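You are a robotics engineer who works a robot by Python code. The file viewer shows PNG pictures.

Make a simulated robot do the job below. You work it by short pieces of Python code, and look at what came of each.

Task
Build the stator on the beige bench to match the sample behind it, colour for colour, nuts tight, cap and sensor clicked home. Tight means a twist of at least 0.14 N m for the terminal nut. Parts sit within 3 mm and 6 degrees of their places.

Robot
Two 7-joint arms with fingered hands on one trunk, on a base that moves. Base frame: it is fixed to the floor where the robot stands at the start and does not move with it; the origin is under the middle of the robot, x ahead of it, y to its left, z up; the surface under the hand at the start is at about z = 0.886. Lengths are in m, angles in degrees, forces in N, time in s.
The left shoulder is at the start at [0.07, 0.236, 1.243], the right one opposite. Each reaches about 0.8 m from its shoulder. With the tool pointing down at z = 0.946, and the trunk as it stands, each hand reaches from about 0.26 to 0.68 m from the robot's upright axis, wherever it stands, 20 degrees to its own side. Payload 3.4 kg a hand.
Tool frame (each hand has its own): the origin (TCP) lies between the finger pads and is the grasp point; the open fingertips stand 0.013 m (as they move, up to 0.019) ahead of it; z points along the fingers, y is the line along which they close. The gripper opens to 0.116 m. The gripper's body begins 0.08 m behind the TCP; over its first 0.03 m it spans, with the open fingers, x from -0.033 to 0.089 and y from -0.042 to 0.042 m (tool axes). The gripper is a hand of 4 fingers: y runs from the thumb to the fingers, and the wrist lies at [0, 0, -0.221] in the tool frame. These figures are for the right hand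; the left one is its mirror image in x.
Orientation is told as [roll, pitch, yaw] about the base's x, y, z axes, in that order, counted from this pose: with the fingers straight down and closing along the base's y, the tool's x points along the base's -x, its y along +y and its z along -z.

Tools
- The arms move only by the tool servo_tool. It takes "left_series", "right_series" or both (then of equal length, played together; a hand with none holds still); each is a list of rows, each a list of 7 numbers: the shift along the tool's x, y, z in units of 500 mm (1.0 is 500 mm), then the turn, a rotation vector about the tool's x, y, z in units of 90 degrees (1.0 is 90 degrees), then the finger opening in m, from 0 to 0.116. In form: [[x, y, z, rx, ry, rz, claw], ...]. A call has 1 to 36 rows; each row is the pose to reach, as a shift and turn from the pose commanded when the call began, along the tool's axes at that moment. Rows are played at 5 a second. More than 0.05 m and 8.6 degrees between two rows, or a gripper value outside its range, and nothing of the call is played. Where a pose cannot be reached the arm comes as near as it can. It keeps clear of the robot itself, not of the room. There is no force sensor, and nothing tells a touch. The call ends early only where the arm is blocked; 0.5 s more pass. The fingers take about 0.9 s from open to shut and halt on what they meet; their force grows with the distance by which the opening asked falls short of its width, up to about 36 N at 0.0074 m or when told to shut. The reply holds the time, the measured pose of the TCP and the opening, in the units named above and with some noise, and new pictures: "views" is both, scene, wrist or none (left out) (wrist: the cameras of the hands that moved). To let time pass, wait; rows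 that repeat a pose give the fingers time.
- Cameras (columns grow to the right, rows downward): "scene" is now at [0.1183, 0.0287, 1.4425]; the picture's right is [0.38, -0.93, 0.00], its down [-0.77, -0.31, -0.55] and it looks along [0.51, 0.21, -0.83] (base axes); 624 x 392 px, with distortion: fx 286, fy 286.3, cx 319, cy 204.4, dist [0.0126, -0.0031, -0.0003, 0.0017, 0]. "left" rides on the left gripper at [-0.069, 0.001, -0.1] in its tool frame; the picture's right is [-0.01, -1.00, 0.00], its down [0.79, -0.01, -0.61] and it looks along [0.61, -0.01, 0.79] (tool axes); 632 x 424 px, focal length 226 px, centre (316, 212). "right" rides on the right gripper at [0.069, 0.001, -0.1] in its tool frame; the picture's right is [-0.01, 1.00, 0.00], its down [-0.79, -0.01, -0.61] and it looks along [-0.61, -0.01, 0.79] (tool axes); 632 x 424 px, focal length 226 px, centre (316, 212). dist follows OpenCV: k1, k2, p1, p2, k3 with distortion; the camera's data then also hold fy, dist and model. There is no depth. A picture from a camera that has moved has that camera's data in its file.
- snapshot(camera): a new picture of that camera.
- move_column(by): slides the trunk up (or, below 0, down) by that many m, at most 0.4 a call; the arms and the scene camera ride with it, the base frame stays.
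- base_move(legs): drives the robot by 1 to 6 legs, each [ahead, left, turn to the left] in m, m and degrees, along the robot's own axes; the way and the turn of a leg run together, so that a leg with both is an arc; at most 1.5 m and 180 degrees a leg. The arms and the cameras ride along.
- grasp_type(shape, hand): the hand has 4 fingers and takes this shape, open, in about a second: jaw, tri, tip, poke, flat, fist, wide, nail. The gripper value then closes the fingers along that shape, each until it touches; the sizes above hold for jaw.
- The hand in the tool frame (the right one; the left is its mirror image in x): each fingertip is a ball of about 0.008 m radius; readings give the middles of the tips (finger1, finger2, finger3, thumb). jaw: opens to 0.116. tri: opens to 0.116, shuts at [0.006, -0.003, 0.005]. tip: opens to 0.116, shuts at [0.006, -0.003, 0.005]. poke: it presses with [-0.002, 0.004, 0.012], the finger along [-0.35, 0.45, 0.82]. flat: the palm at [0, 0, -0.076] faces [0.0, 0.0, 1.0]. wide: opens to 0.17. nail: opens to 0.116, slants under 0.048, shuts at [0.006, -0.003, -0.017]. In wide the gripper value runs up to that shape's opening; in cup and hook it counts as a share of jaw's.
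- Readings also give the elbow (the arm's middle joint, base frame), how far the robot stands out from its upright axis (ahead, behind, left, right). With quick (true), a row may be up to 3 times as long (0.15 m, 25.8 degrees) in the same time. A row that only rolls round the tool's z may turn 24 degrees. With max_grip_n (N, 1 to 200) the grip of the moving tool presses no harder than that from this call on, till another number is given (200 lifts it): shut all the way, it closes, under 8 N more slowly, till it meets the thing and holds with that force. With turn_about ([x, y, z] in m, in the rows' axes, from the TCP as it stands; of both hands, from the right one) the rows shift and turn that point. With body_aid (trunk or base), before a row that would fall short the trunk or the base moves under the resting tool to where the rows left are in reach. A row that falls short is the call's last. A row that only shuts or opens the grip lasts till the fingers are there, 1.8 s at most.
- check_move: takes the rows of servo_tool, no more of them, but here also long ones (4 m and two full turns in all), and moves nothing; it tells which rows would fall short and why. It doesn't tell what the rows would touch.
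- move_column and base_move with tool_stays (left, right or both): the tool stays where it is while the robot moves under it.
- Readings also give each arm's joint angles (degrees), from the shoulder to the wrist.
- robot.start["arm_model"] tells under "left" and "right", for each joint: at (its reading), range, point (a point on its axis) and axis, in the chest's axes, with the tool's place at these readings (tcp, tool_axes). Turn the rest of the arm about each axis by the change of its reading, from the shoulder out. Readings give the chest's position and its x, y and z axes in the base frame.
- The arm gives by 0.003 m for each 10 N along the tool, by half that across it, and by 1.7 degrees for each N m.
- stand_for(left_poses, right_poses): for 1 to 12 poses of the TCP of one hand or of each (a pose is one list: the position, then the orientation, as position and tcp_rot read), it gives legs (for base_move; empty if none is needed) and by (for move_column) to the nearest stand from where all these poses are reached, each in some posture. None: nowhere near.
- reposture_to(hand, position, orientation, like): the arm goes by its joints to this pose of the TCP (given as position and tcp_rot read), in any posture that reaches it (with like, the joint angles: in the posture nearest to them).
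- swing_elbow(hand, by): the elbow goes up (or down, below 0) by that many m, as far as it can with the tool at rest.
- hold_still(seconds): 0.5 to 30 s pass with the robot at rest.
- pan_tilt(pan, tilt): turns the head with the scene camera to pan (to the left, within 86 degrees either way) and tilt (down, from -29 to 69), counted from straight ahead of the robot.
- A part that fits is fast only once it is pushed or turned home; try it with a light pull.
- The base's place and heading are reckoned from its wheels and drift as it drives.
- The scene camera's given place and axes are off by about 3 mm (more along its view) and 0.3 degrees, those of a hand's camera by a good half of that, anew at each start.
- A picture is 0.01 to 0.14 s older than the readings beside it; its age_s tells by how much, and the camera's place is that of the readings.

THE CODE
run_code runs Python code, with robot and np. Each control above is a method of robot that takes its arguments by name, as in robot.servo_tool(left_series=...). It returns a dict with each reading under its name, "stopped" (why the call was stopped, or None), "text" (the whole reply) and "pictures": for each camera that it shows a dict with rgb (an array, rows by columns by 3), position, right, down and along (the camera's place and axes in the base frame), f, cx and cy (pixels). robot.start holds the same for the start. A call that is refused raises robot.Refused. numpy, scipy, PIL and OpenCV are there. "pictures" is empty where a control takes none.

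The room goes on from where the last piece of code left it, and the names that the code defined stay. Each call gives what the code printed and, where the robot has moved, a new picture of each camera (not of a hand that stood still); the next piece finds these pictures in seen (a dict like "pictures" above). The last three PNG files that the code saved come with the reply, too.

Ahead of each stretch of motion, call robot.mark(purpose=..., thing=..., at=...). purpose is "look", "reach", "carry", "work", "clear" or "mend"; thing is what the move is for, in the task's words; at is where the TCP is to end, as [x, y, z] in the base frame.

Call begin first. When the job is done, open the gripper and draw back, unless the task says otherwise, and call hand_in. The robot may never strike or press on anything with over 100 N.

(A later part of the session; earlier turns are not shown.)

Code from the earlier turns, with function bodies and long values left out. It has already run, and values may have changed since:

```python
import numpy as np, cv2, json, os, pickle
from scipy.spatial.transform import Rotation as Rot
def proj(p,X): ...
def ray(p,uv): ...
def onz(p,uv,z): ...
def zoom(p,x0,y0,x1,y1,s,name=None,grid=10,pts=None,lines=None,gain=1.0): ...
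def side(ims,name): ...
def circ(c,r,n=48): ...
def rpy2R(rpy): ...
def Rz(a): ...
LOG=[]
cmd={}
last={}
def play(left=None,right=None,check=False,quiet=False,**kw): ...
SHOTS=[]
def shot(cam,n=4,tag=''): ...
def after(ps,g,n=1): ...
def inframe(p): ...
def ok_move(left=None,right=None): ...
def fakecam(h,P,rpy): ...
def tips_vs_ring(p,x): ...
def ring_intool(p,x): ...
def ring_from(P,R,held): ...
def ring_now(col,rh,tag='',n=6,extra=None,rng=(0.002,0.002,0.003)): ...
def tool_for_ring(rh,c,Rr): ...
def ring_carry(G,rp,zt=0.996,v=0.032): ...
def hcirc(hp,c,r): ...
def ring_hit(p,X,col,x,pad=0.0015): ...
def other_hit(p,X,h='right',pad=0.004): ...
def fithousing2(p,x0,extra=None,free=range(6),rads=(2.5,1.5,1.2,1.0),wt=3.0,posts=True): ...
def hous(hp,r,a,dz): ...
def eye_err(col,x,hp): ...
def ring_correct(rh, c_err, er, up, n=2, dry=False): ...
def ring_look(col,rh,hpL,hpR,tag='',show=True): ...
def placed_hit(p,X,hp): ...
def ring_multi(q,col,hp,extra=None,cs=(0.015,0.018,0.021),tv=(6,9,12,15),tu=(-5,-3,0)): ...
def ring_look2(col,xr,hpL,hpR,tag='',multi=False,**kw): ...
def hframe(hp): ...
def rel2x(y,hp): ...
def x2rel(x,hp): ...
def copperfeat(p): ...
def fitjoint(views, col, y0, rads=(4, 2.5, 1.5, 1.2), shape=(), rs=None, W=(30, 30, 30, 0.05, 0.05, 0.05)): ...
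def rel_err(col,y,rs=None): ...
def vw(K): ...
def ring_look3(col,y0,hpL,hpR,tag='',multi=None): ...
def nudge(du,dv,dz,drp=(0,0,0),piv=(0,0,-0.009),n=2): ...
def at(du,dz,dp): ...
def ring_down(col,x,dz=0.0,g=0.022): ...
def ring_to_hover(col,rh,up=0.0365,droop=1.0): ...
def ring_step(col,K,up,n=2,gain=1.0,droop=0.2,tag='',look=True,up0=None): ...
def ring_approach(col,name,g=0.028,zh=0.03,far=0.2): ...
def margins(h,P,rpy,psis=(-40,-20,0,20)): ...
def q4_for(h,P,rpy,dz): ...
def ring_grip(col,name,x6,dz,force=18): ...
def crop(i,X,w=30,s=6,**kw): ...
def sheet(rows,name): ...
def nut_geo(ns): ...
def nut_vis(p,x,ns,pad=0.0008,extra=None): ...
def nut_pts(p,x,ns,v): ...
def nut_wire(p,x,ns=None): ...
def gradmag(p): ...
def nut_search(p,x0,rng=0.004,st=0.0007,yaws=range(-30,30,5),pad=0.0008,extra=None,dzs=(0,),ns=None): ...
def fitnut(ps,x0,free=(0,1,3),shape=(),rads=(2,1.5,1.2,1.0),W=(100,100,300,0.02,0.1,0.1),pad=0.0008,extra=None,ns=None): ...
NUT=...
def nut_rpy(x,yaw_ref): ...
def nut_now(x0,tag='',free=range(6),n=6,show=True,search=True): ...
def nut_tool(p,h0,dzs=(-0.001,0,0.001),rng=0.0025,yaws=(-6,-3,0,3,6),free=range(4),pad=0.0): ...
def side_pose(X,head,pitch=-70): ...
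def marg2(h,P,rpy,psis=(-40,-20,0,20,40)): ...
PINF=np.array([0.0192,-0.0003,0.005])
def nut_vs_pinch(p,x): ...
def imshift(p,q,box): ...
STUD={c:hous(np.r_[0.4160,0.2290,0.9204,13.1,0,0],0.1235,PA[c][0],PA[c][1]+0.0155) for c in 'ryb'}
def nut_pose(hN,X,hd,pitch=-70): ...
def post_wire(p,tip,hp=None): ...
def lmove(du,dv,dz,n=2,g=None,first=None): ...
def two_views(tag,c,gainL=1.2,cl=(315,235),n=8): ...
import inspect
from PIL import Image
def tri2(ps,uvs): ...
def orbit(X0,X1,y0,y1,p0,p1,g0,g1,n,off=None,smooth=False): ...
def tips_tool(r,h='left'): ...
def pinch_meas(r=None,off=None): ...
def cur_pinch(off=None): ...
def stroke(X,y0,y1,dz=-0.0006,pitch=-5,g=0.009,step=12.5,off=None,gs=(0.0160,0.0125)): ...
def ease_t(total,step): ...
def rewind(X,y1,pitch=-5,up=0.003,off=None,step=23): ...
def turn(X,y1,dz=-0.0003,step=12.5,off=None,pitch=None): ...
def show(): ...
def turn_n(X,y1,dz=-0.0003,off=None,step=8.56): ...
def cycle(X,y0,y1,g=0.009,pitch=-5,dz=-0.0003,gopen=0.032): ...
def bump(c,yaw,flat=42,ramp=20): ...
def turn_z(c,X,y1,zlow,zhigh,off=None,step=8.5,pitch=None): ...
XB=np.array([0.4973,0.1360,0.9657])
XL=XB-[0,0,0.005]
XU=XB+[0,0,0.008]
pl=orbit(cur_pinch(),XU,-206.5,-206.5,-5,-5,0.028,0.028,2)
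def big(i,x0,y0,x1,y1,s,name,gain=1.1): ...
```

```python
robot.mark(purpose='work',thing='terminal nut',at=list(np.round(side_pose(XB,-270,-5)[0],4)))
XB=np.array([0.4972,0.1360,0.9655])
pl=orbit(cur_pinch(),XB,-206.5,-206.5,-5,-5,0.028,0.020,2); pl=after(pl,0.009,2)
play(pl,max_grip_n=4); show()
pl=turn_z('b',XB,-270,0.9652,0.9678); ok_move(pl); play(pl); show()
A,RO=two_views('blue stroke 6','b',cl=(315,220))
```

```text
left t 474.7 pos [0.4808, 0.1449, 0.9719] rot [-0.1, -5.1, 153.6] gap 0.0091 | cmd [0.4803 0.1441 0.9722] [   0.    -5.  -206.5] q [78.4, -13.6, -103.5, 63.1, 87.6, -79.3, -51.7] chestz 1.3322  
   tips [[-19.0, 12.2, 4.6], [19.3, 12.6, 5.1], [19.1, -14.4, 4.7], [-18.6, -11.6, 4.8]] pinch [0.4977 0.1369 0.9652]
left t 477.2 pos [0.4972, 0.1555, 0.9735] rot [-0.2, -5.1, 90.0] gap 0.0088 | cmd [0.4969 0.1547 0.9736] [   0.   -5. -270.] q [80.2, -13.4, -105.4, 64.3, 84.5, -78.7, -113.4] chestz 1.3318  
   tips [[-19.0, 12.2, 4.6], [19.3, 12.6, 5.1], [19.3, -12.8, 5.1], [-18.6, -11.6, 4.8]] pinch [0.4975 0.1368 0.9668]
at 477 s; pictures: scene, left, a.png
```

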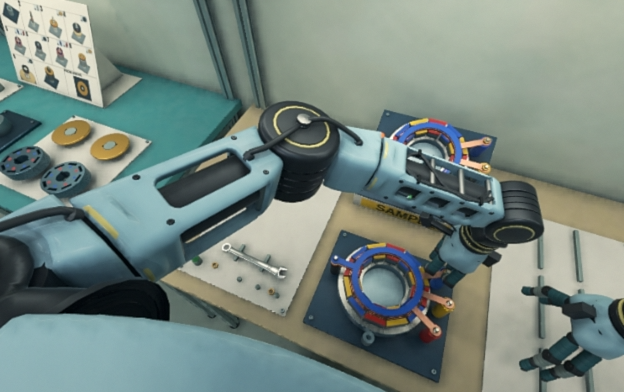

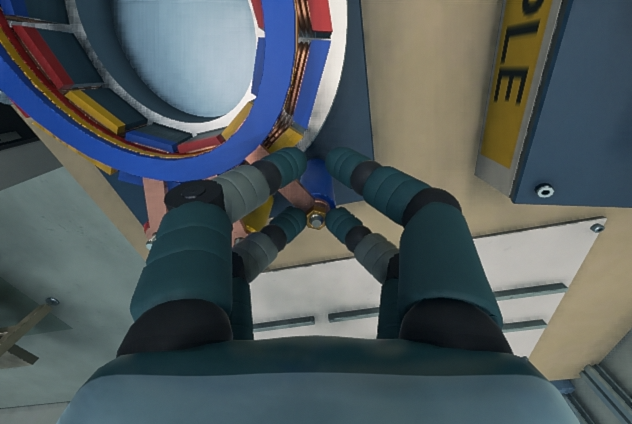

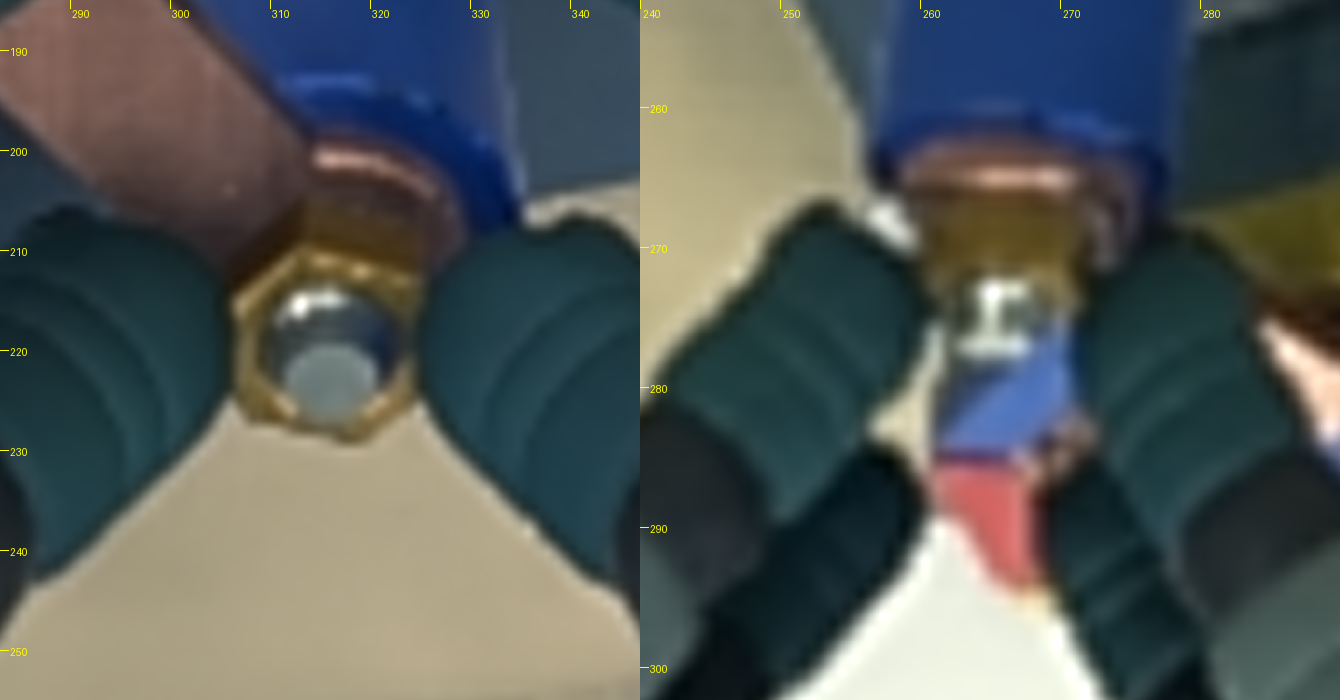

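```python
pl=turn_z('b',XB,-305,0.9652,0.9676); ok_move(pl); play(pl); show()
A,RO=two_views('blue stroke 6b','b',cl=(315,220))
```

```text
left t 479.1 pos [0.5095, 0.1516, 0.9761] rot [0.0, -4.7, 54.8] gap 0.0078 | cmd [0.5077 0.1515 0.9743] [   0.   -5. -305.] q [81.0, -13.7, -106.0, 63.9, 83.7, -76.2, -148.3] chestz 1.3327  
   tips [[-19.0, 12.2, 4.6], [18.7, 12.1, 4.6], [18.6, -10.8, 4.6], [-18.6, -11.6, 4.8]] pinch [0.499  0.1361 0.9695]
at 479 s; pictures: scene, left, a.png
```

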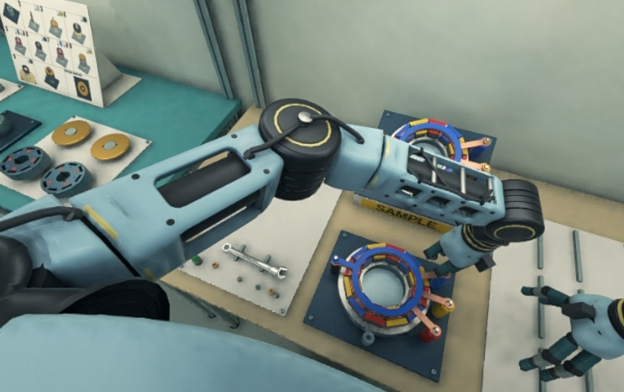

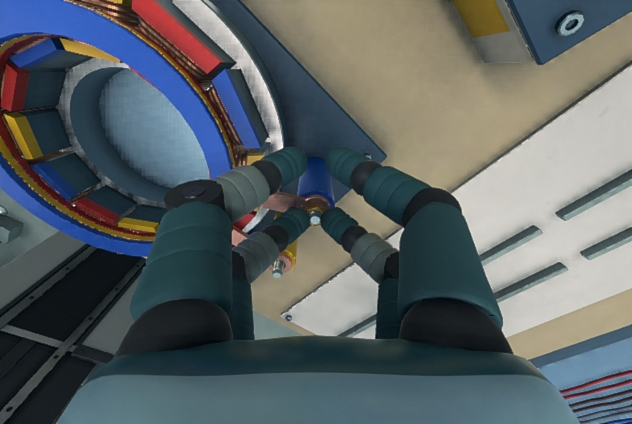

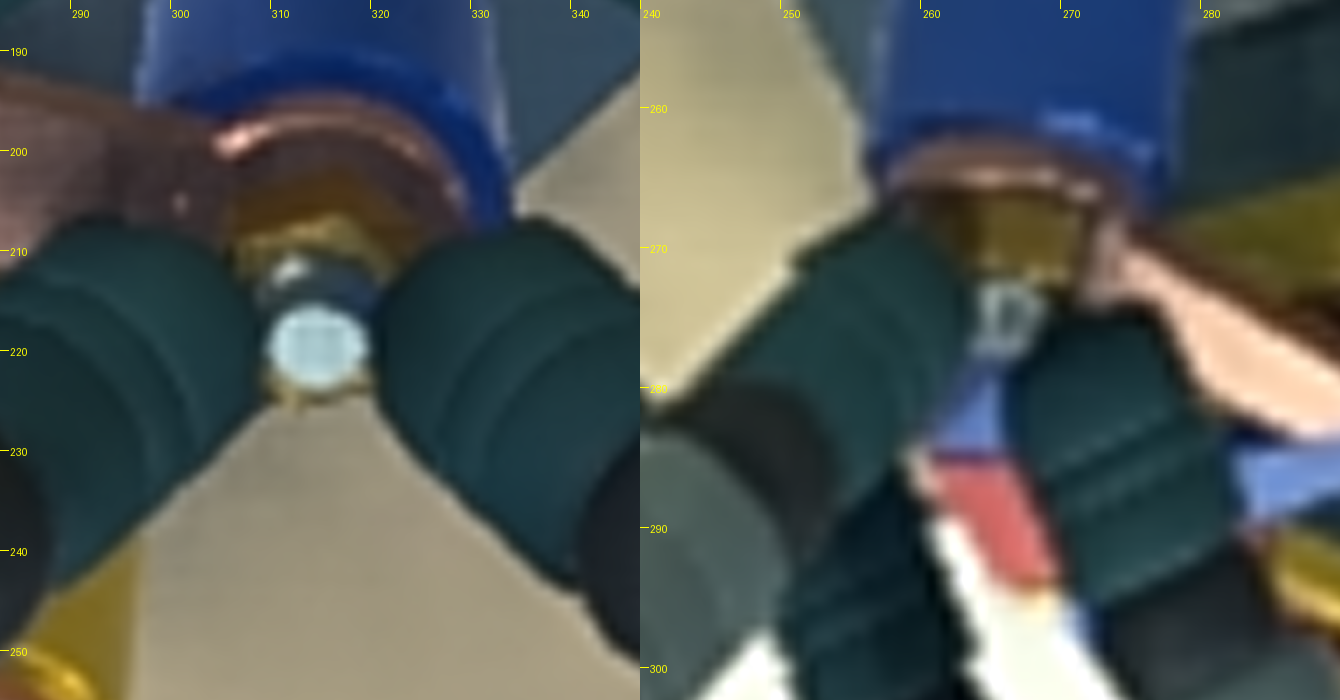

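```python
import cv2
def ortho(p,z,x0,x1,y0,y1,res=0.00025):
    xs=np.arange(x1,x0,-res); ys=np.arange(y1,y0,-res)   # rows: x decreasing ; cols: y decreasing
    Xg,Yg=np.meshgrid(xs,ys,indexing='ij'); uv=proj(p,np.stack([Xg.ravel(),Yg.ravel(),np.full(Xg.size,z)],1)).astype(np.float32)
    im=cv2.remap(np.clip(p['rgb'],0,255).astype(np.uint8),uv[:,0].reshape(Xg.shape),uv[:,1].reshape(Xg.shape),cv2.INTER_CUBIC)
    from PIL import ImageDraw
    I=Image.fromarray(im); d=ImageDraw.Draw(I)
    for x in np.arange(np.ceil(x0*100)/100,x1,0.01): r=(x1-x)/res; d.line([(0,r),(8,r)],fill='yellow'); d.text((10,r-5),'%.2f'%x,fill='red')
    for y in np.arange(np.ceil(y0*100)/100,y1,0.01): c=(y1-y)/res; d.line([(c,0),(c,8)],fill='yellow'); d.text((c-10,10),'%.2f'%y,fill='red')
    return I
ims=[ortho(SHOTS[i],0.898,0.21,0.33,0.38,0.64,0.0002) for i in (188,170)]
W=Image.new('RGB',(ims[0].width,ims[0].height*2)); W.paste(ims[0],(0,0)); W.paste(ims[1],(0,ims[0].height)); W.save('a.png')
ims=[ortho(SHOTS[i],0.898,0.21,0.33,0.38,0.64,0.0002) for i in (27,3)]
W=Image.new('RGB',(ims[0].width,ims[0].height*2)); W.paste(ims[0],(0,0)); W.paste(ims[1],(0,ims[0].height)); W.save('b.png')
print(NUT)
```

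```text
{'n1': array([ 0.415 ,  0.4923,  0.8917, 11.7   ,  0.    ,  0.    ]), 'n2': array([ 0.2666,  0.4253,  0.8925, 38.6   ,  0.    ,  0.    ]), 'n3': array([ 0.237 ,  0.5735,  0.8925, 59.    ,  0.    ,  0.    ])}
at 479 s; pictures: a.png, b.png
```

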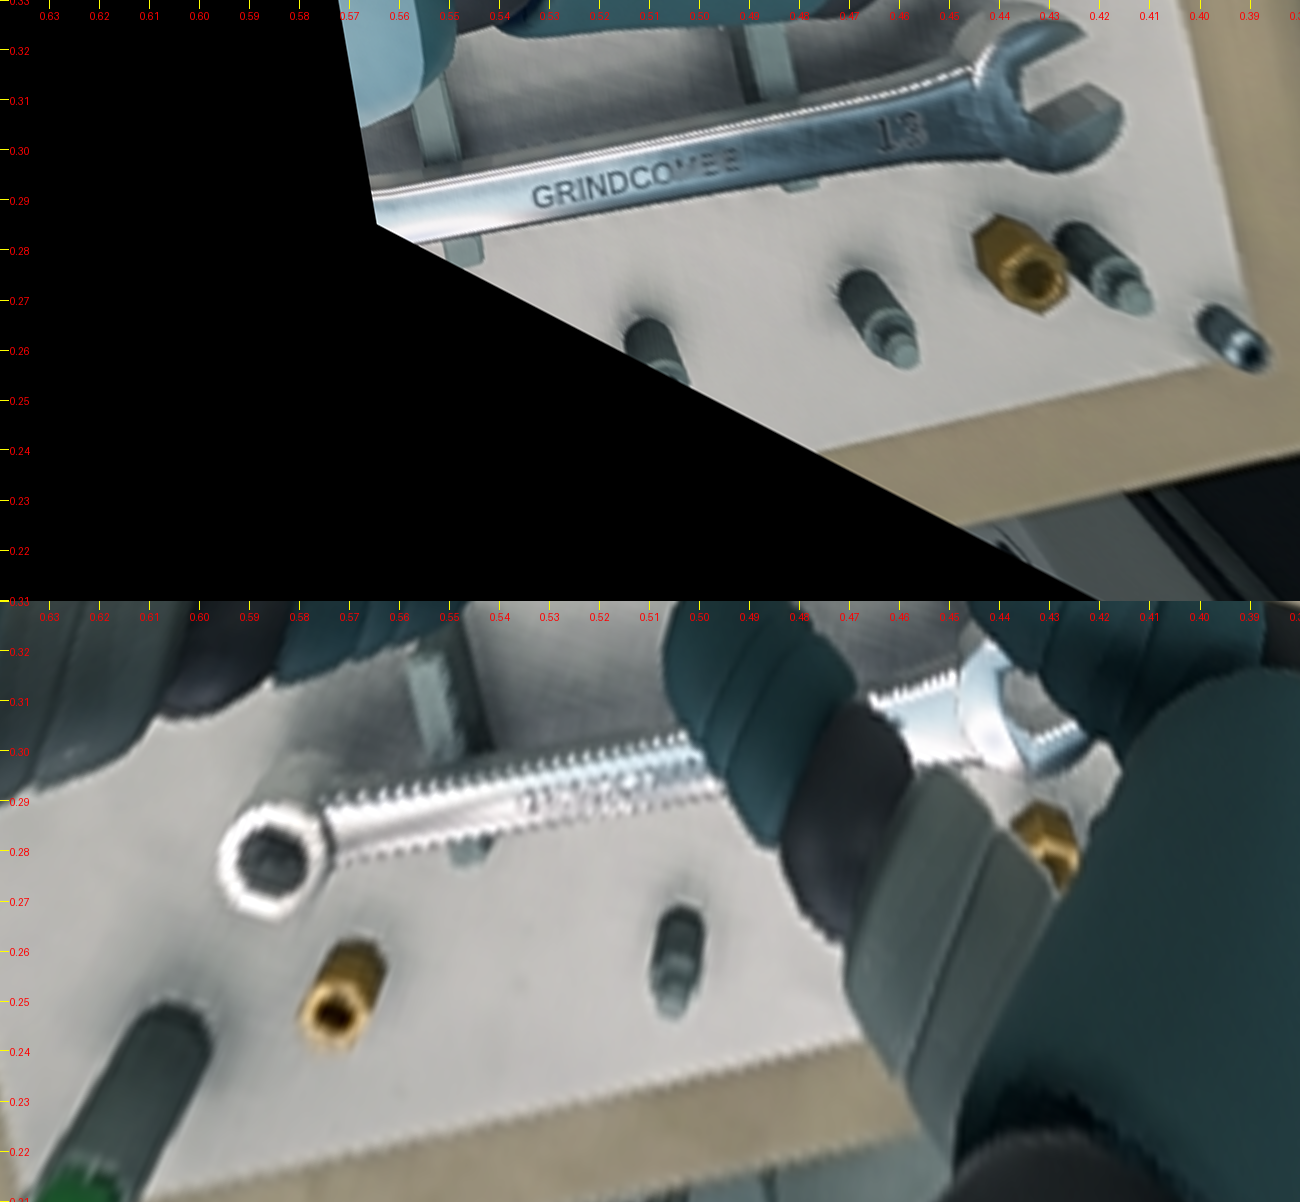

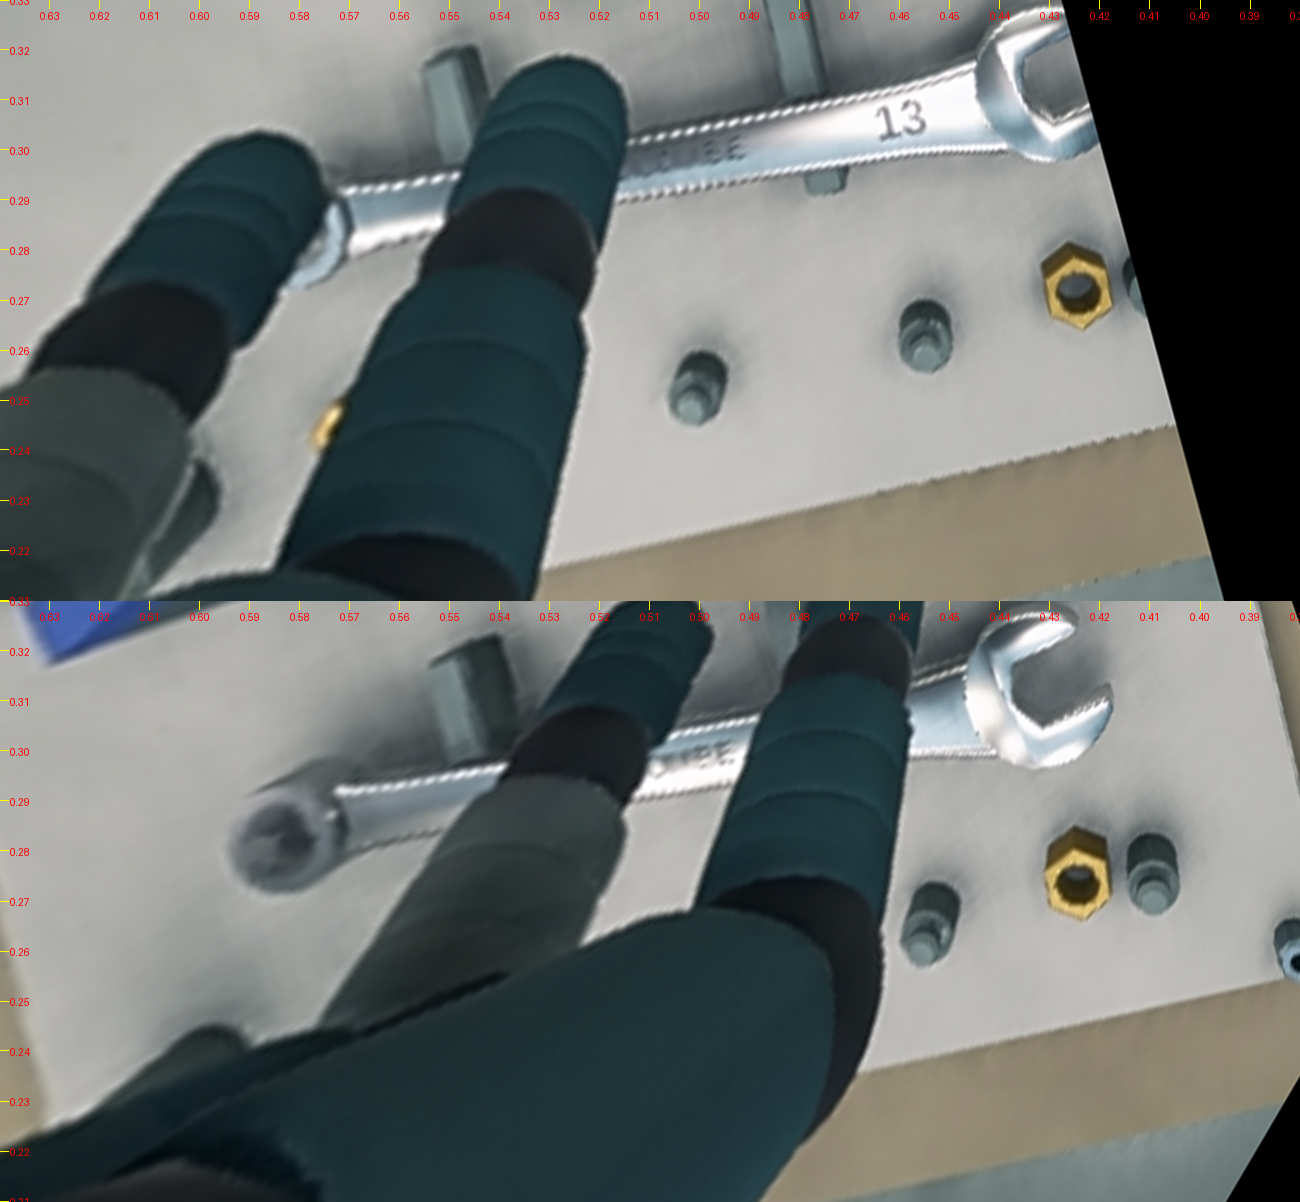

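```python
i28=[i for i in range(len(SHOTS)) if SHOTS[i].get('tag')=='blue lifted'][0]; i11=[i for i in range(len(SHOTS)) if SHOTS[i].get('tag')=='nut over blue 2'][0]
side([zoom(SHOTS[i28],100,120,320,350,3,grid=20,gain=1.6),zoom(SHOTS[i11],100,120,320,350,3,grid=20,gain=1.6)],'a.png')
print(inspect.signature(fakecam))
```

```text
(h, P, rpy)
at 479 s; pictures: a.png
```

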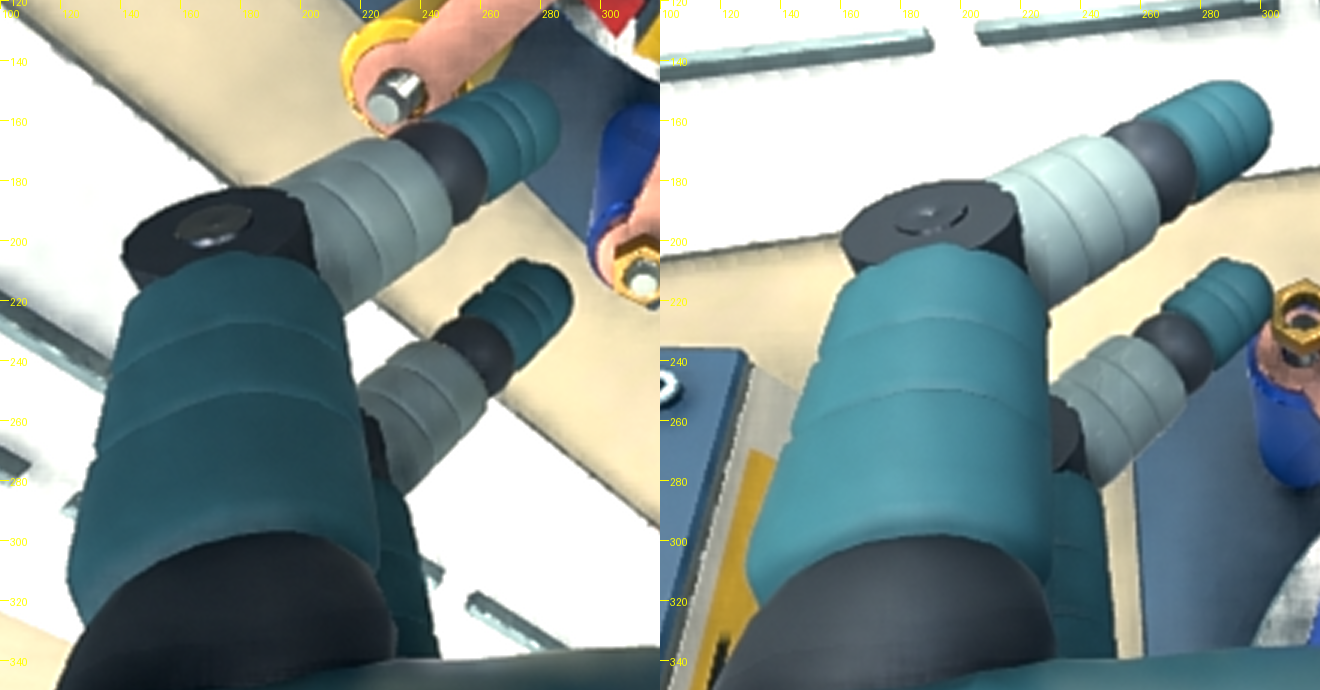

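```python
fc=fakecam('left',np.zeros(3),np.array([180.,0,0])*0); R0=rpy2R([0,0,0])
def on_toolx(uv,x):
    o=R0.T@np.array(fc['position']); d=R0.T@np.ravel(ray(fc,uv)); t=(x-o[0])/d[0]; return o+t*d
for nm,uv,x in [('ball28',(278,220),.019),('dip28',(257,239),.019),('pip28',(208,272),.019),('ball11',(291,220),.019),('dip11',(270,238),.019),('pip11',(221,267),.019),('n dip11',(260,177),-.019),('n pip11',(192,222),-.019),('n pipface',(190,192),-.029),('n dip28',(244,178),-.019)]:
    print(nm,(on_toolx(uv,x)*1000).round(1))
```

```text
ball28 [19.  22.1  4.3]
dip28 [ 19.   31.4 -12. ]
pip28 [ 19.   49.7 -34. ]
ball11 [19.  14.3  4.4]
dip11 [ 19.   24.5 -11.1]
pip11 [ 19.   44.6 -31.1]
n dip11 [-19.   24.4 -11.7]
n pip11 [-19.   41.  -42.7]
n pipface [-29.   39.6 -39.8]
n dip28 [-19.   31.3 -12.7]
at 479 s; pictures: none, as the robot has not moved
```

```python
def finger_spheres(P,rpy,g):
    R=rpy2R(rpy); t=(g-0.011)/0.017; out=[]
    K=np.array([[14+8*t,5,8],[24.5+6.9*t,-11.5-0.9*t,9],[41+5*t,-41-2*t,12],[30,-85,14]])/1000
    for sx in (0.019,-0.019):
        for sy in (1,-1):
            for a,b in zip(K[:-1],K[1:]):
                for s in np.linspace(0,1,7):
                    k=a+(b-a)*s; out.append(np.r_[P+R@[sx,sy*k[0],k[1]],k[2]])
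    return np.array(out)
def cyl_clear(S,c,r,ztop):
    dr=np.maximum(np.hypot(S[:,0]-c[0],S[:,1]-c[1])-r,0); dz=np.maximum(S[:,2]-ztop,0); return (np.hypot(dr,dz)-S[:,3]).min()
WJ=np.array([0.3135,0.429]); WR=np.array([0.2805,0.584])
OBS={'jaw':[(WJ,0.0155,0.900)],'ring':[(WR,0.011,0.905)],'shank':[(WJ+(WR-WJ)*s,0.0068,0.900) for s in np.linspace(0.08,0.95,40)],
 'peg0':[((0.2674,0.4095),0.005,0.893),((0.2674,0.4095),0.003,0.897)],'peg1':[((0.2555,0.4555),0.005,0.893),((0.2555,0.4555),0.003,0.897)],'peg2':[((0.245,0.502),0.005,0.893),((0.245,0.502),0.003,0.897)],'sensor':[((0.2235,0.612),0.0085,0.925)]}
def clears(X,hd,pitch,g):
    P,rp=side_pose(X,hd,pitch); S=finger_spheres(P,rp,g); d={k:min(cyl_clear(S,*o) for o in v) for k,v in OBS.items()}
    return {k:round(float(v*1000),1) for k,v in d.items() if v<0.012},P,rp
for nm,hds in (('n2',(-41,-46,-51,-56,-61)),('n3',(-25,-31,-36,-41,-46,-85,-91))):
    X=np.r_[NUT[nm][:2],0.8935]
    for pitch in (-70,-60):
        for hd in hds:
            c1,P,rp=clears(X,hd,pitch,0.020); c2,_,_=clears(X,hd,pitch,0.011)
            m=marg2('left',P,rp); b=max(m,key=lambda t:t[2]) if m else None
            print(nm,pitch,hd,'open',c1,'shut',c2,b)
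```

```text
n2 -70 -41 open {'peg0': -0.3, 'peg1': 5.3, 'peg2': 6.3} shut {'peg0': -1.8, 'peg1': 2.7, 'peg2': 6.7} (-40, [-47, 0, 24, 112, 94, -73, -17], 19, 1.12)
n2 -70 -46 open {'jaw': 11.2, 'peg0': 1.1, 'peg1': 7.7, 'peg2': 7.3} shut {'peg0': -0.7, 'peg1': 5.2, 'peg2': 7.3} (-40, [-46, 4, 23, 111, 94, -75, -16], 20, 1.12)
n2 -70 -51 open {'jaw': 9.9, 'shank': 10.9, 'peg0': 2.4, 'peg1': 10.2, 'peg2': 8.5} shut {'peg0': 0.5, 'peg1': 7.6, 'peg2': 8.2} (-40, [-44, 8, 22, 109, 95, -78, -16], 22, 1.11)
n2 -70 -56 open {'jaw': 8.7, 'shank': 6.5, 'peg0': 3.7, 'peg2': 10.6} shut {'jaw': 11.8, 'shank': 8.1, 'peg0': 1.6, 'peg1': 10.0, 'peg2': 10.3} (-40, [-41, 12, 21, 107, 95, -80, -16], 25, 1.11)
n2 -70 -61 open {'jaw': 7.6, 'shank': 2.5, 'peg0': 4.9} shut {'jaw': 11.0, 'shank': 4.0, 'peg0': 2.7} (-40, [-39, 15, 19, 105, 96, -83, -17], 27, 1.11)
n2 -60 -41 open {'peg0': -0.3, 'peg1': 7.4} shut {'peg0': -1.9, 'peg1': 5.0} (-40, [-51, 4, 20, 121, 83, -65, -6], 15, 1.14)
n2 -60 -46 open {'jaw': 11.2, 'peg0': 1.0, 'peg1': 9.8} shut {'peg0': -0.7, 'peg1': 7.4} (-40, [-49, 8, 20, 120, 84, -68, -6], 17, 1.13)
n2 -60 -51 open {'jaw': 9.9, 'shank': 11.7, 'peg0': 2.4} shut {'peg0': 0.4, 'peg1': 9.9} (-40, [-47, 11, 19, 118, 85, -71, -7], 19, 1.13)
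n2 -60 -56 open {'jaw': 8.7, 'shank': 8.7, 'peg0': 3.6} shut {'jaw': 11.7, 'shank': 10.8, 'peg0': 1.6} (-40, [-45, 14, 19, 116, 86, -74, -7], 21, 1.12)
n2 -60 -61 open {'jaw': 7.6, 'shank': 6.0, 'peg0': 4.9} shut {'jaw': 10.8, 'shank': 7.9, 'peg0': 2.7} (-40, [-42, 17, 17, 114, 87, -77, -8], 24, 1.12)
n3 -70 -25 open {'sensor': -10.5} shut {'sensor': -11.0} (-40, [-38, 0, 47, 99, 99, -81, -15], 23, 1.1)
n3 -70 -31 open {'sensor': -8.8} shut {'sensor': -10.5} (-40, [-36, 5, 45, 96, 100, -85, -16], 28, 1.1)
n3 -70 -36 open {'sensor': -5.5} shut {'sensor': -8.3} (-40, [-35, 8, 44, 93, 100, -89, -17], 26, 1.1)
n3 -70 -41 open {'sensor': -2.1} shut {'sensor': -4.8} (-40, [-33, 12, 43, 91, 100, -92, -18], 23, 1.1)
n3 -70 -46 open {'ring': 11.2, 'sensor': 1.4} shut {'sensor': -1.2} (-20, [-41, 27, 31, 88, 115, -83, -23], 25, 1.13)
n3 -70 -85 open {'ring': -1.7, 'shank': 7.8, 'sensor': 8.2} shut {'ring': 0.9, 'shank': 10.5, 'sensor': 5.6} (20, [-4, 67, -36, 67, 141, -90, -48], 23, 1.2)
n3 -70 -91 open {'ring': -5.1, 'shank': 4.9, 'sensor': 4.0} shut {'ring': -2.4, 'shank': 7.7, 'sensor': 1.4} (20, [6, 66, -46, 64, 139, -94, -50], 21, 1.2)
n3 -60 -25 open {'sensor': -10.5} shut {'sensor': -11.0} (-40, [-41, 0, 45, 108, 90, -77, -6], 23, 1.11)
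n3 -60 -31 open {'sensor': -8.2} shut {'sensor': -10.5} (-40, [-40, 4, 44, 106, 91, -81, -8], 26, 1.11)
n3 -60 -36 open {'sensor': -4.7} shut {'sensor': -7.2} (-40, [-38, 8, 43, 103, 91, -84, -9], 28, 1.1)
n3 -60 -41 open {'sensor': -1.2} shut {'sensor': -3.6} (-40, [-37, 11, 42, 101, 92, -87, -11], 28, 1.1)
n3 -60 -46 open {'ring': 11.2, 'sensor': 2.4} shut {'sensor': -0.1} (-40, [-35, 14, 41, 98, 92, -90, -12], 25, 1.1)
n3 -60 -85 open {'ring': -2.5, 'shank': 7.1, 'sensor': 9.1} shut {'ring': -0.1, 'shank': 9.9, 'sensor': 6.6} (20, [-18, 72, -22, 80, 136, -79, -42], 28, 1.23)
n3 -60 -91 open {'ring': -6.0, 'shank': 4.4, 'sensor': 4.9} shut {'ring': -3.4, 'shank': 7.2, 'sensor': 2.5} (20, [-7, 72, -33, 78, 134, -82, -44], 30, 1.23)
at 479 s; pictures: none, as the robot has not moved
```

```python
from scipy.interpolate import PchipInterpolator
def fly(keys,n,g=None,off=None,h='left'):
    """keys: list of (t,X,pitch,yaw[,roll]) after the present pose; smooth in t"""
    o=PINF if off is None else off; c=cmd[h]; X0=c['P']+rpy2R(c['rpy'])@o
    T=[0]+[k[0] for k in keys]; V=[np.r_[X0,c['rpy']]]+[np.r_[k[1],(k[4] if len(k)>4 else 0),k[2],k[3]] for k in keys]
    f=PchipInterpolator(T,np.array(V)); s=np.ones(n); s[0]=0.3; s[1]=0.7; s[-1]=0.2; s[-2]=0.5; s[-3]=0.8; t=np.cumsum(s)/s.sum()*T[-1]
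    g=c['g'] if g is None else g; pl=[(v[:3]-rpy2R(v[3:])@o,v[3:].copy(),g) for v in f(t)]
    return pl
def steps(pl,h='left'):
    Ps=[cmd[h]['P']]+[p[0] for p in pl]; Rs=[rpy2R(cmd[h]['rpy'])]+[rpy2R(p[1]) for p in pl]
    return round(max(np.linalg.norm(a-b) for a,b in zip(Ps[1:],Ps[:-1])),4), round(max(np.degrees(Rot.from_matrix(a.T@b).magnitude()) for a,b in zip(Rs[1:],Rs[:-1])),2)
X2=np.r_[NUT['n2'][:2],0.8935]
robot.mark(purpose='clear',thing='terminal nut',at=list(np.round(cmd['left']['P']+[0,0,0.012],4)))
X0=cur_pinch(); pl=orbit(X0,X0+[0,0,0.012],-305,-297,-5,-5,0.021,0.021,2); play(pl,max_grip_n=200,quiet=True)
X0=cur_pinch()
pl=fly([(0.2,X0+[-0.01,0.01,0.03],-10,-250),(0.55,np.array([0.39,0.30,1.03]),-35,-160),(0.82,np.array([0.285,0.41,0.975]),-62,-85),(1,X2+[0,0,0.027],-70,-56)],24)
print(steps(pl)); print(play(pl,check=True))
```

```text
(np.float64(0.031), np.float64(14.98))
every row is in reach
left fingertips at the last pose, as now bent (base frame): [[0.289, 0.425, 0.957], [0.282, 0.437, 0.922], [0.251, 0.415, 0.921], [0.26, 0.405, 0.957]]
at 480 s; pictures: scene, left
```

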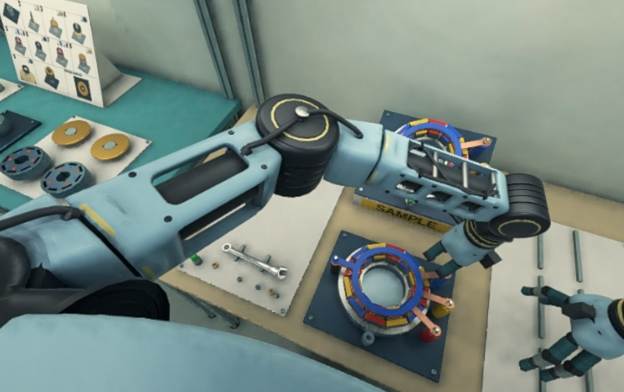

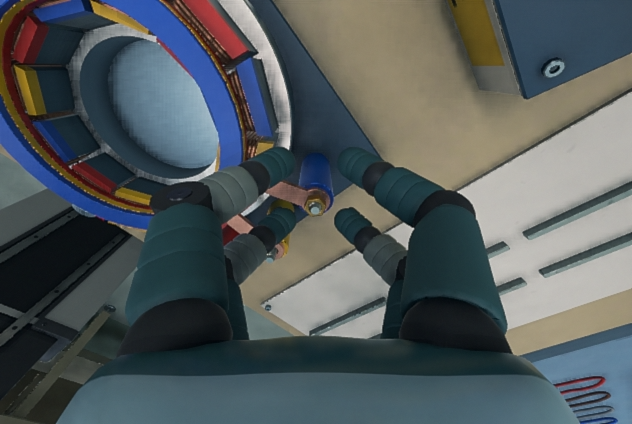

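```python
robot.mark(purpose='reach',thing='terminal nut',at=list(np.round(side_pose(X2,-56)[0],4)))
play(pl,quick=True); show()
A=inframe(shot('left',6,'hover n2'))
uv=proj(A,NUT['n2'][:3])[0]; print(uv)
zoom(A,uv[0]-60,uv[1]-55,uv[0]+60,uv[1]+45,9,'a.png',grid=10,gain=1.1,lines=nut_wire(A,NUT['n2']))
```

```text
left t 487.1 pos [0.268, 0.4244, 0.9402] rot [-0.2, -70.0, -55.7] gap 0.0212 | cmd [0.2679 0.4239 0.9403] [  0. -70. -56.] q [-52.8, 66.3, -5.8, 112.6, 156.2, -38.9, -46.1] chestz 1.3322  
   tips [[-19.0, 18.0, 5.0], [18.8, 18.5, 3.3], [19.1, -18.4, 4.4], [-18.6, -17.6, 4.5]] pinch [0.2667 0.4258 0.9204]
[315.0162 239.7138]
at 487 s; pictures: scene, left, a.png
```

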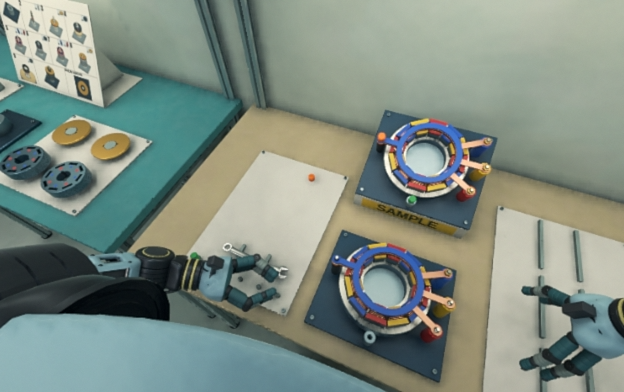

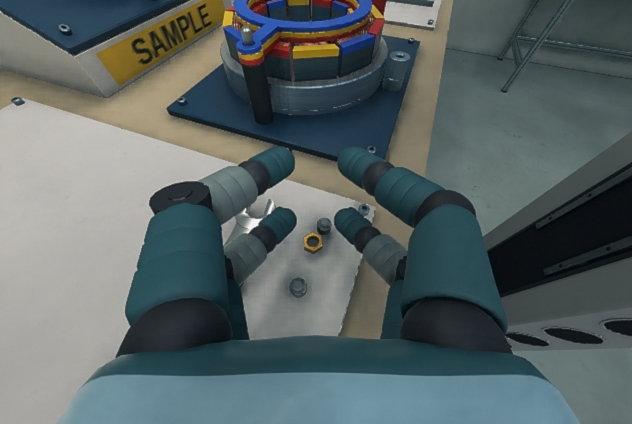

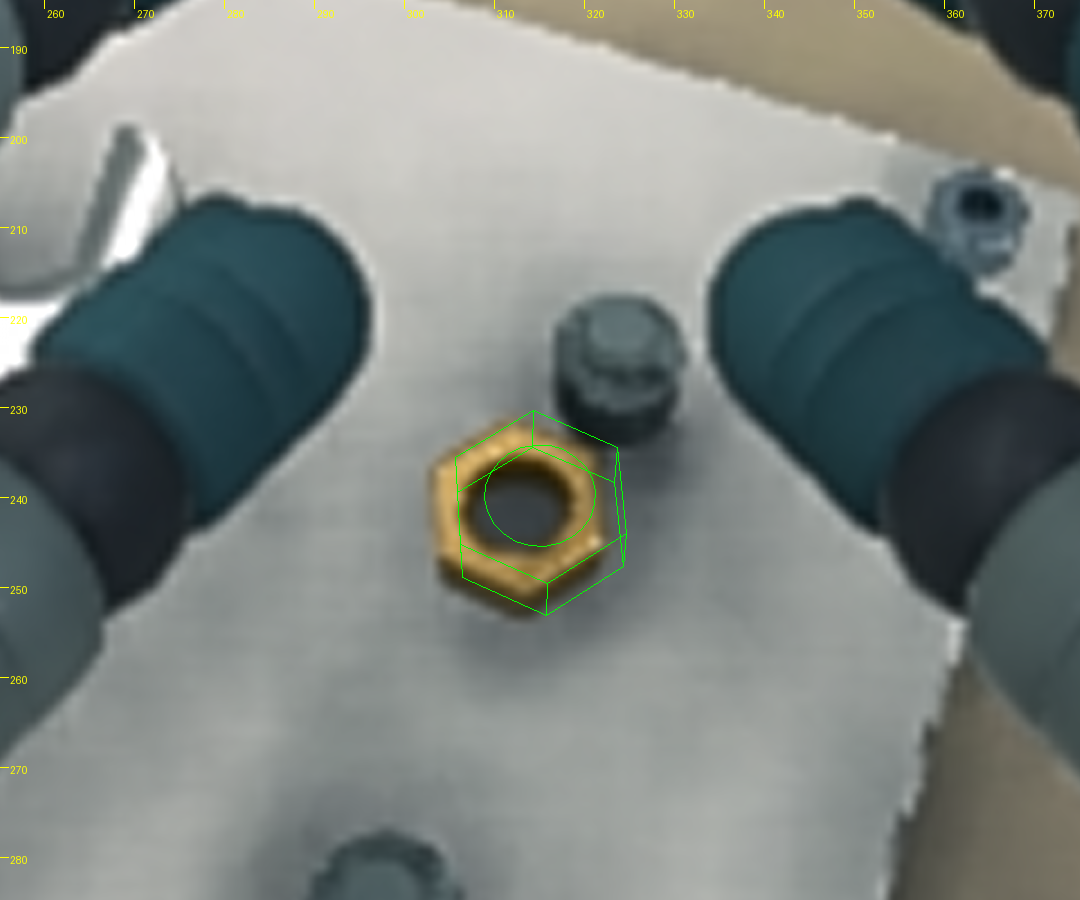

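```python
Xn=np.ravel(onz(A,(312.5,241.1),0.8914)); pg=np.ravel(onz(A,(323.8,221.8),0.897)); pgb=np.ravel(onz(A,(323.6,228.0),0.885))
print(Xn,pg,pgb, Rz(56)@(pgb-Xn)*1000)
x=NUT['n2'].copy(); x[:3]=Xn; x[3]=37
OBS['peg0']=[(pgb[:2],0.005,0.893),(pgb[:2],0.003,0.897)]
for hd in (-53,-56,-59):
    for b in (0,0.001):
        X=np.r_[Xn[:2],0.8935]-b*Rz(hd)[:,0]; print(hd,b,clears(X,hd,-70,0.019)[0],clears(X,hd,-70,0.011)[0])
zoom(A,280,205,345,265,14,'a.png',grid=10,gain=1.1,lines=nut_wire(A,x)+[proj(A,circ(pgb,0.005)),proj(A,circ(pgb+[0,0,0.008],0.005))])
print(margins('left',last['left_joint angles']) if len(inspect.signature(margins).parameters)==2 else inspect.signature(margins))
```

```text
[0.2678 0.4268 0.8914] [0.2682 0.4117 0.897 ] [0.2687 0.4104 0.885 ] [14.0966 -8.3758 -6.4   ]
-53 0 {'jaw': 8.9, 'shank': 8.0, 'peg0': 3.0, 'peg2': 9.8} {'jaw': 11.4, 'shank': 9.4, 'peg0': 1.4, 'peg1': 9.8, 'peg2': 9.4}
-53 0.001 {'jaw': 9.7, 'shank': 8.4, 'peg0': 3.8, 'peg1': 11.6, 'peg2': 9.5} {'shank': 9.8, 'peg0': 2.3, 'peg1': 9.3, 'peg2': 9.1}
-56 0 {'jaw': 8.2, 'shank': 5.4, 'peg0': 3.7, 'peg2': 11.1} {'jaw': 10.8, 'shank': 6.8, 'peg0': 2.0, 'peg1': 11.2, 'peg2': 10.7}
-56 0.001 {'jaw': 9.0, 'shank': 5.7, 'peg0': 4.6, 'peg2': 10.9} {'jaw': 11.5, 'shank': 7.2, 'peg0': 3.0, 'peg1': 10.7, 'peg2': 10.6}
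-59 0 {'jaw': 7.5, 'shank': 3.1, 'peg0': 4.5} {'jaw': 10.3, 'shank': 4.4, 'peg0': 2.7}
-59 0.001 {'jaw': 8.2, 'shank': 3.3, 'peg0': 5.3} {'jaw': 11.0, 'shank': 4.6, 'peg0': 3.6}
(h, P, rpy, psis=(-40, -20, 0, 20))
at 487 s; pictures: a.png
```

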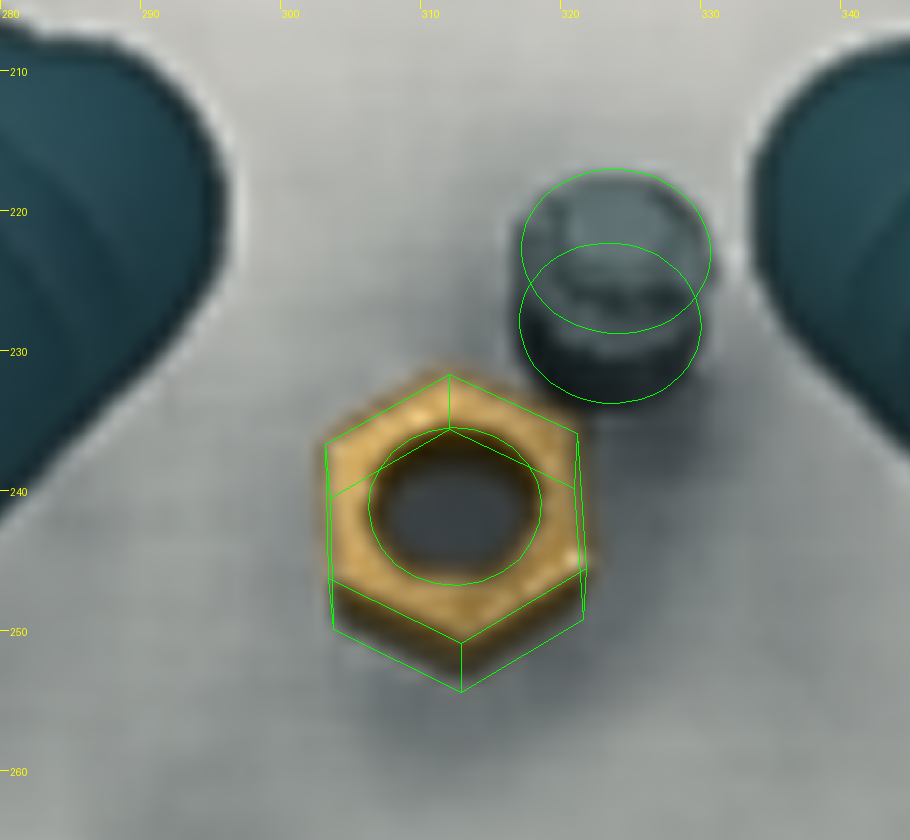

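```python
for L,c in LOG:
    if 366.5<L['clock']<374: cc=c['left']; print(L['clock'],cc['g'],(cc['P']+rpy2R(cc['rpy'])@PINF).round(4),pinch_meas(L).round(4))
X2=np.r_[Xn[:2],0.8942]-0.0005*Rz(-55)[:,0]
pl=orbit(cur_pinch(),X2,-56,-55,-70,-70,0.021,0.021,5,smooth=True); ok_move(pl); play(pl); show()
A=inframe(shot('left',6,'low n2')); zoom(A,275,190,355,255,12,'a.png',grid=10,gain=1.1,lines=nut_wire(A,x))
```

```text
367.0 0.023 [0.4146 0.4922 0.9005] [0.4148 0.4924 0.9006]
368.3 0.018 [0.4183 0.4955 0.893 ] [0.4177 0.4958 0.8945]
369.6 0.011 [0.4183 0.4955 0.893 ] [0.4179 0.4961 0.8942]
370.4 0.011 [0.4183 0.4955 0.8941] [0.4182 0.4953 0.8946]
371.6 0.011 [0.4183 0.4955 0.8991] [0.4182 0.495  0.8992]
373.6 0.011 [0.4303 0.4555 0.9791] [0.4298 0.4565 0.9794]
left t 488.6 pos [0.2694, 0.4253, 0.9141] rot [-0.5, -70.2, -54.9] gap 0.0212 | cmd [0.2688 0.4258 0.914 ] [  0. -70. -55.] q [-47.6, 56.9, -7.3, 107.0, 144.9, -43.1, -40.0] chestz 1.3308  
   tips [[-19.0, 18.0, 5.0], [18.8, 18.5, 3.3], [19.1, -18.4, 4.4], [-18.6, -17.6, 4.5]] pinch [0.2681 0.4266 0.8943]
at 489 s; pictures: scene, left, a.png
```

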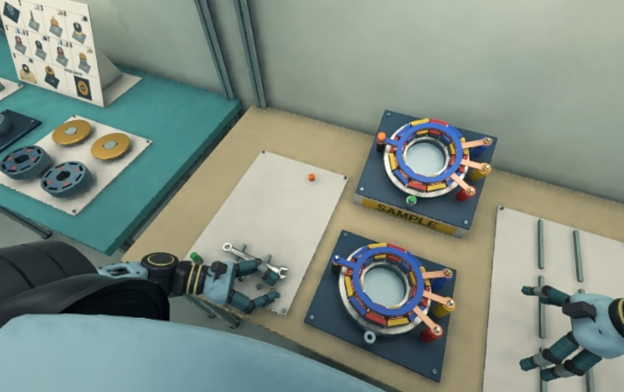

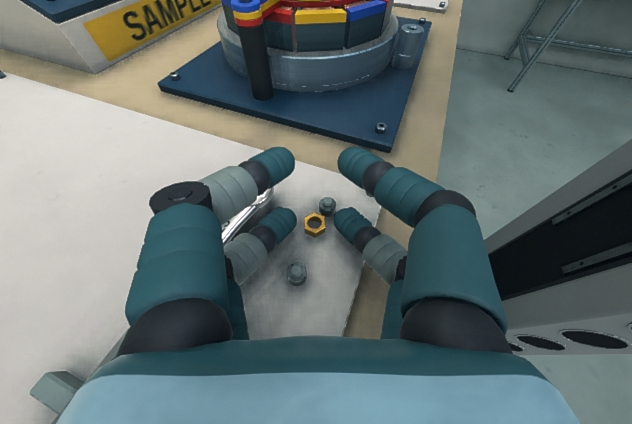

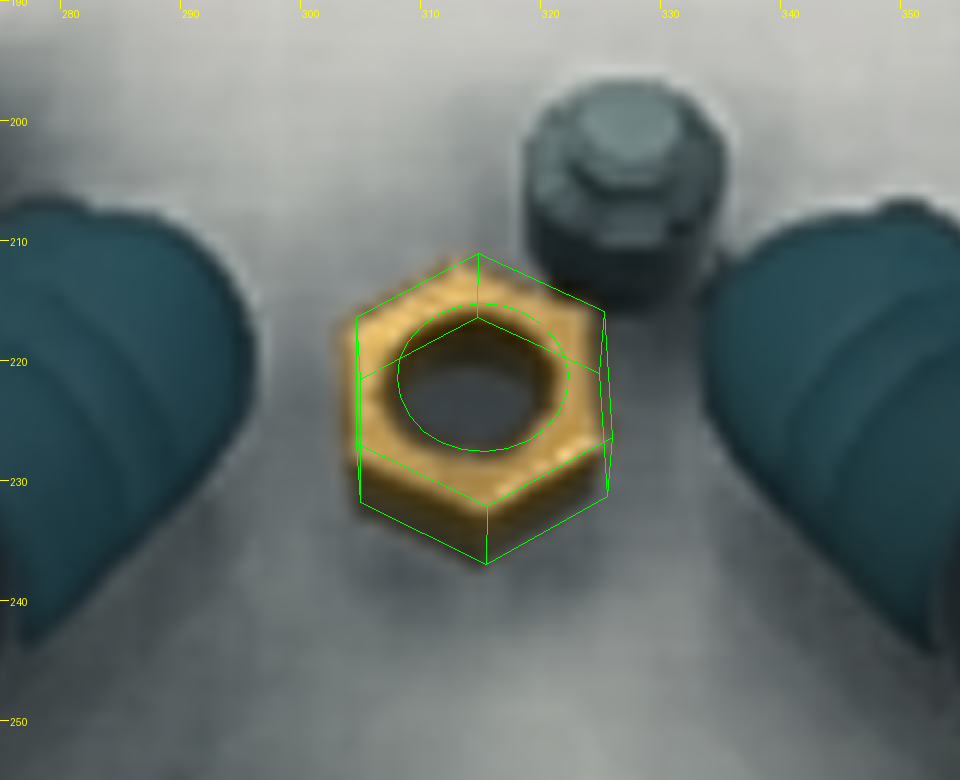

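```python
X2b=X2-[0,0,0.0006]
pl=orbit(X2,X2b,-55,-54.5,-70,-70,0.0105,0.0105,1); pl=after(pl,0.0105,2); play(pl,max_grip_n=3); show()
A0=inframe(shot('left',4,'light n2'))
robot.mark(purpose='carry',thing='terminal nut',at=list(np.round(side_pose(STUD['y']+[0,0,0.006],-88)[0],4)))
pl=orbit(X2b,X2b+[0,0,0.007],-54.5,-54.5,-70,-70,0.0105,0.0105,3); play(pl); show()
A=inframe(shot('left',6,'lifted n2')); side([zoom(A0,285,190,345,255,10,grid=10,gain=1.1),zoom(A,285,190,345,255,10,grid=10,gain=1.1)],'a.png')
```

```text
left t 489.6 pos [0.2684, 0.4262, 0.9136] rot [-0.4, -70.1, -54.3] gap 0.0105 | cmd [0.2688 0.4258 0.9134] [  0.  -70.  -54.5] q [-48.2, 55.5, -6.1, 107.1, 143.3, -43.4, -39.0] chestz 1.3307  
   tips [[-19.6, 12.1, 4.6], [19.3, 14.2, 5.1], [19.1, -14.2, 4.3], [-19.4, -13.7, 5.5]] pinch [0.2671 0.4275 0.8938]
left t 490.9 pos [0.2681, 0.4266, 0.9201] rot [-0.5, -70.1, -54.3] gap 0.0106 | cmd [0.2688 0.4258 0.9204] [  0.  -70.  -54.5] q [-49.9, 54.9, -3.7, 108.5, 141.6, -43.7, -37.1] chestz 1.3328  
   tips [[-19.6, 12.1, 4.6], [19.0, 13.2, 3.6], [19.1, -14.2, 4.3], [-19.4, -13.7, 5.5]] pinch [0.2667 0.4279 0.9003]
at 491 s; pictures: scene, left, a.png
```

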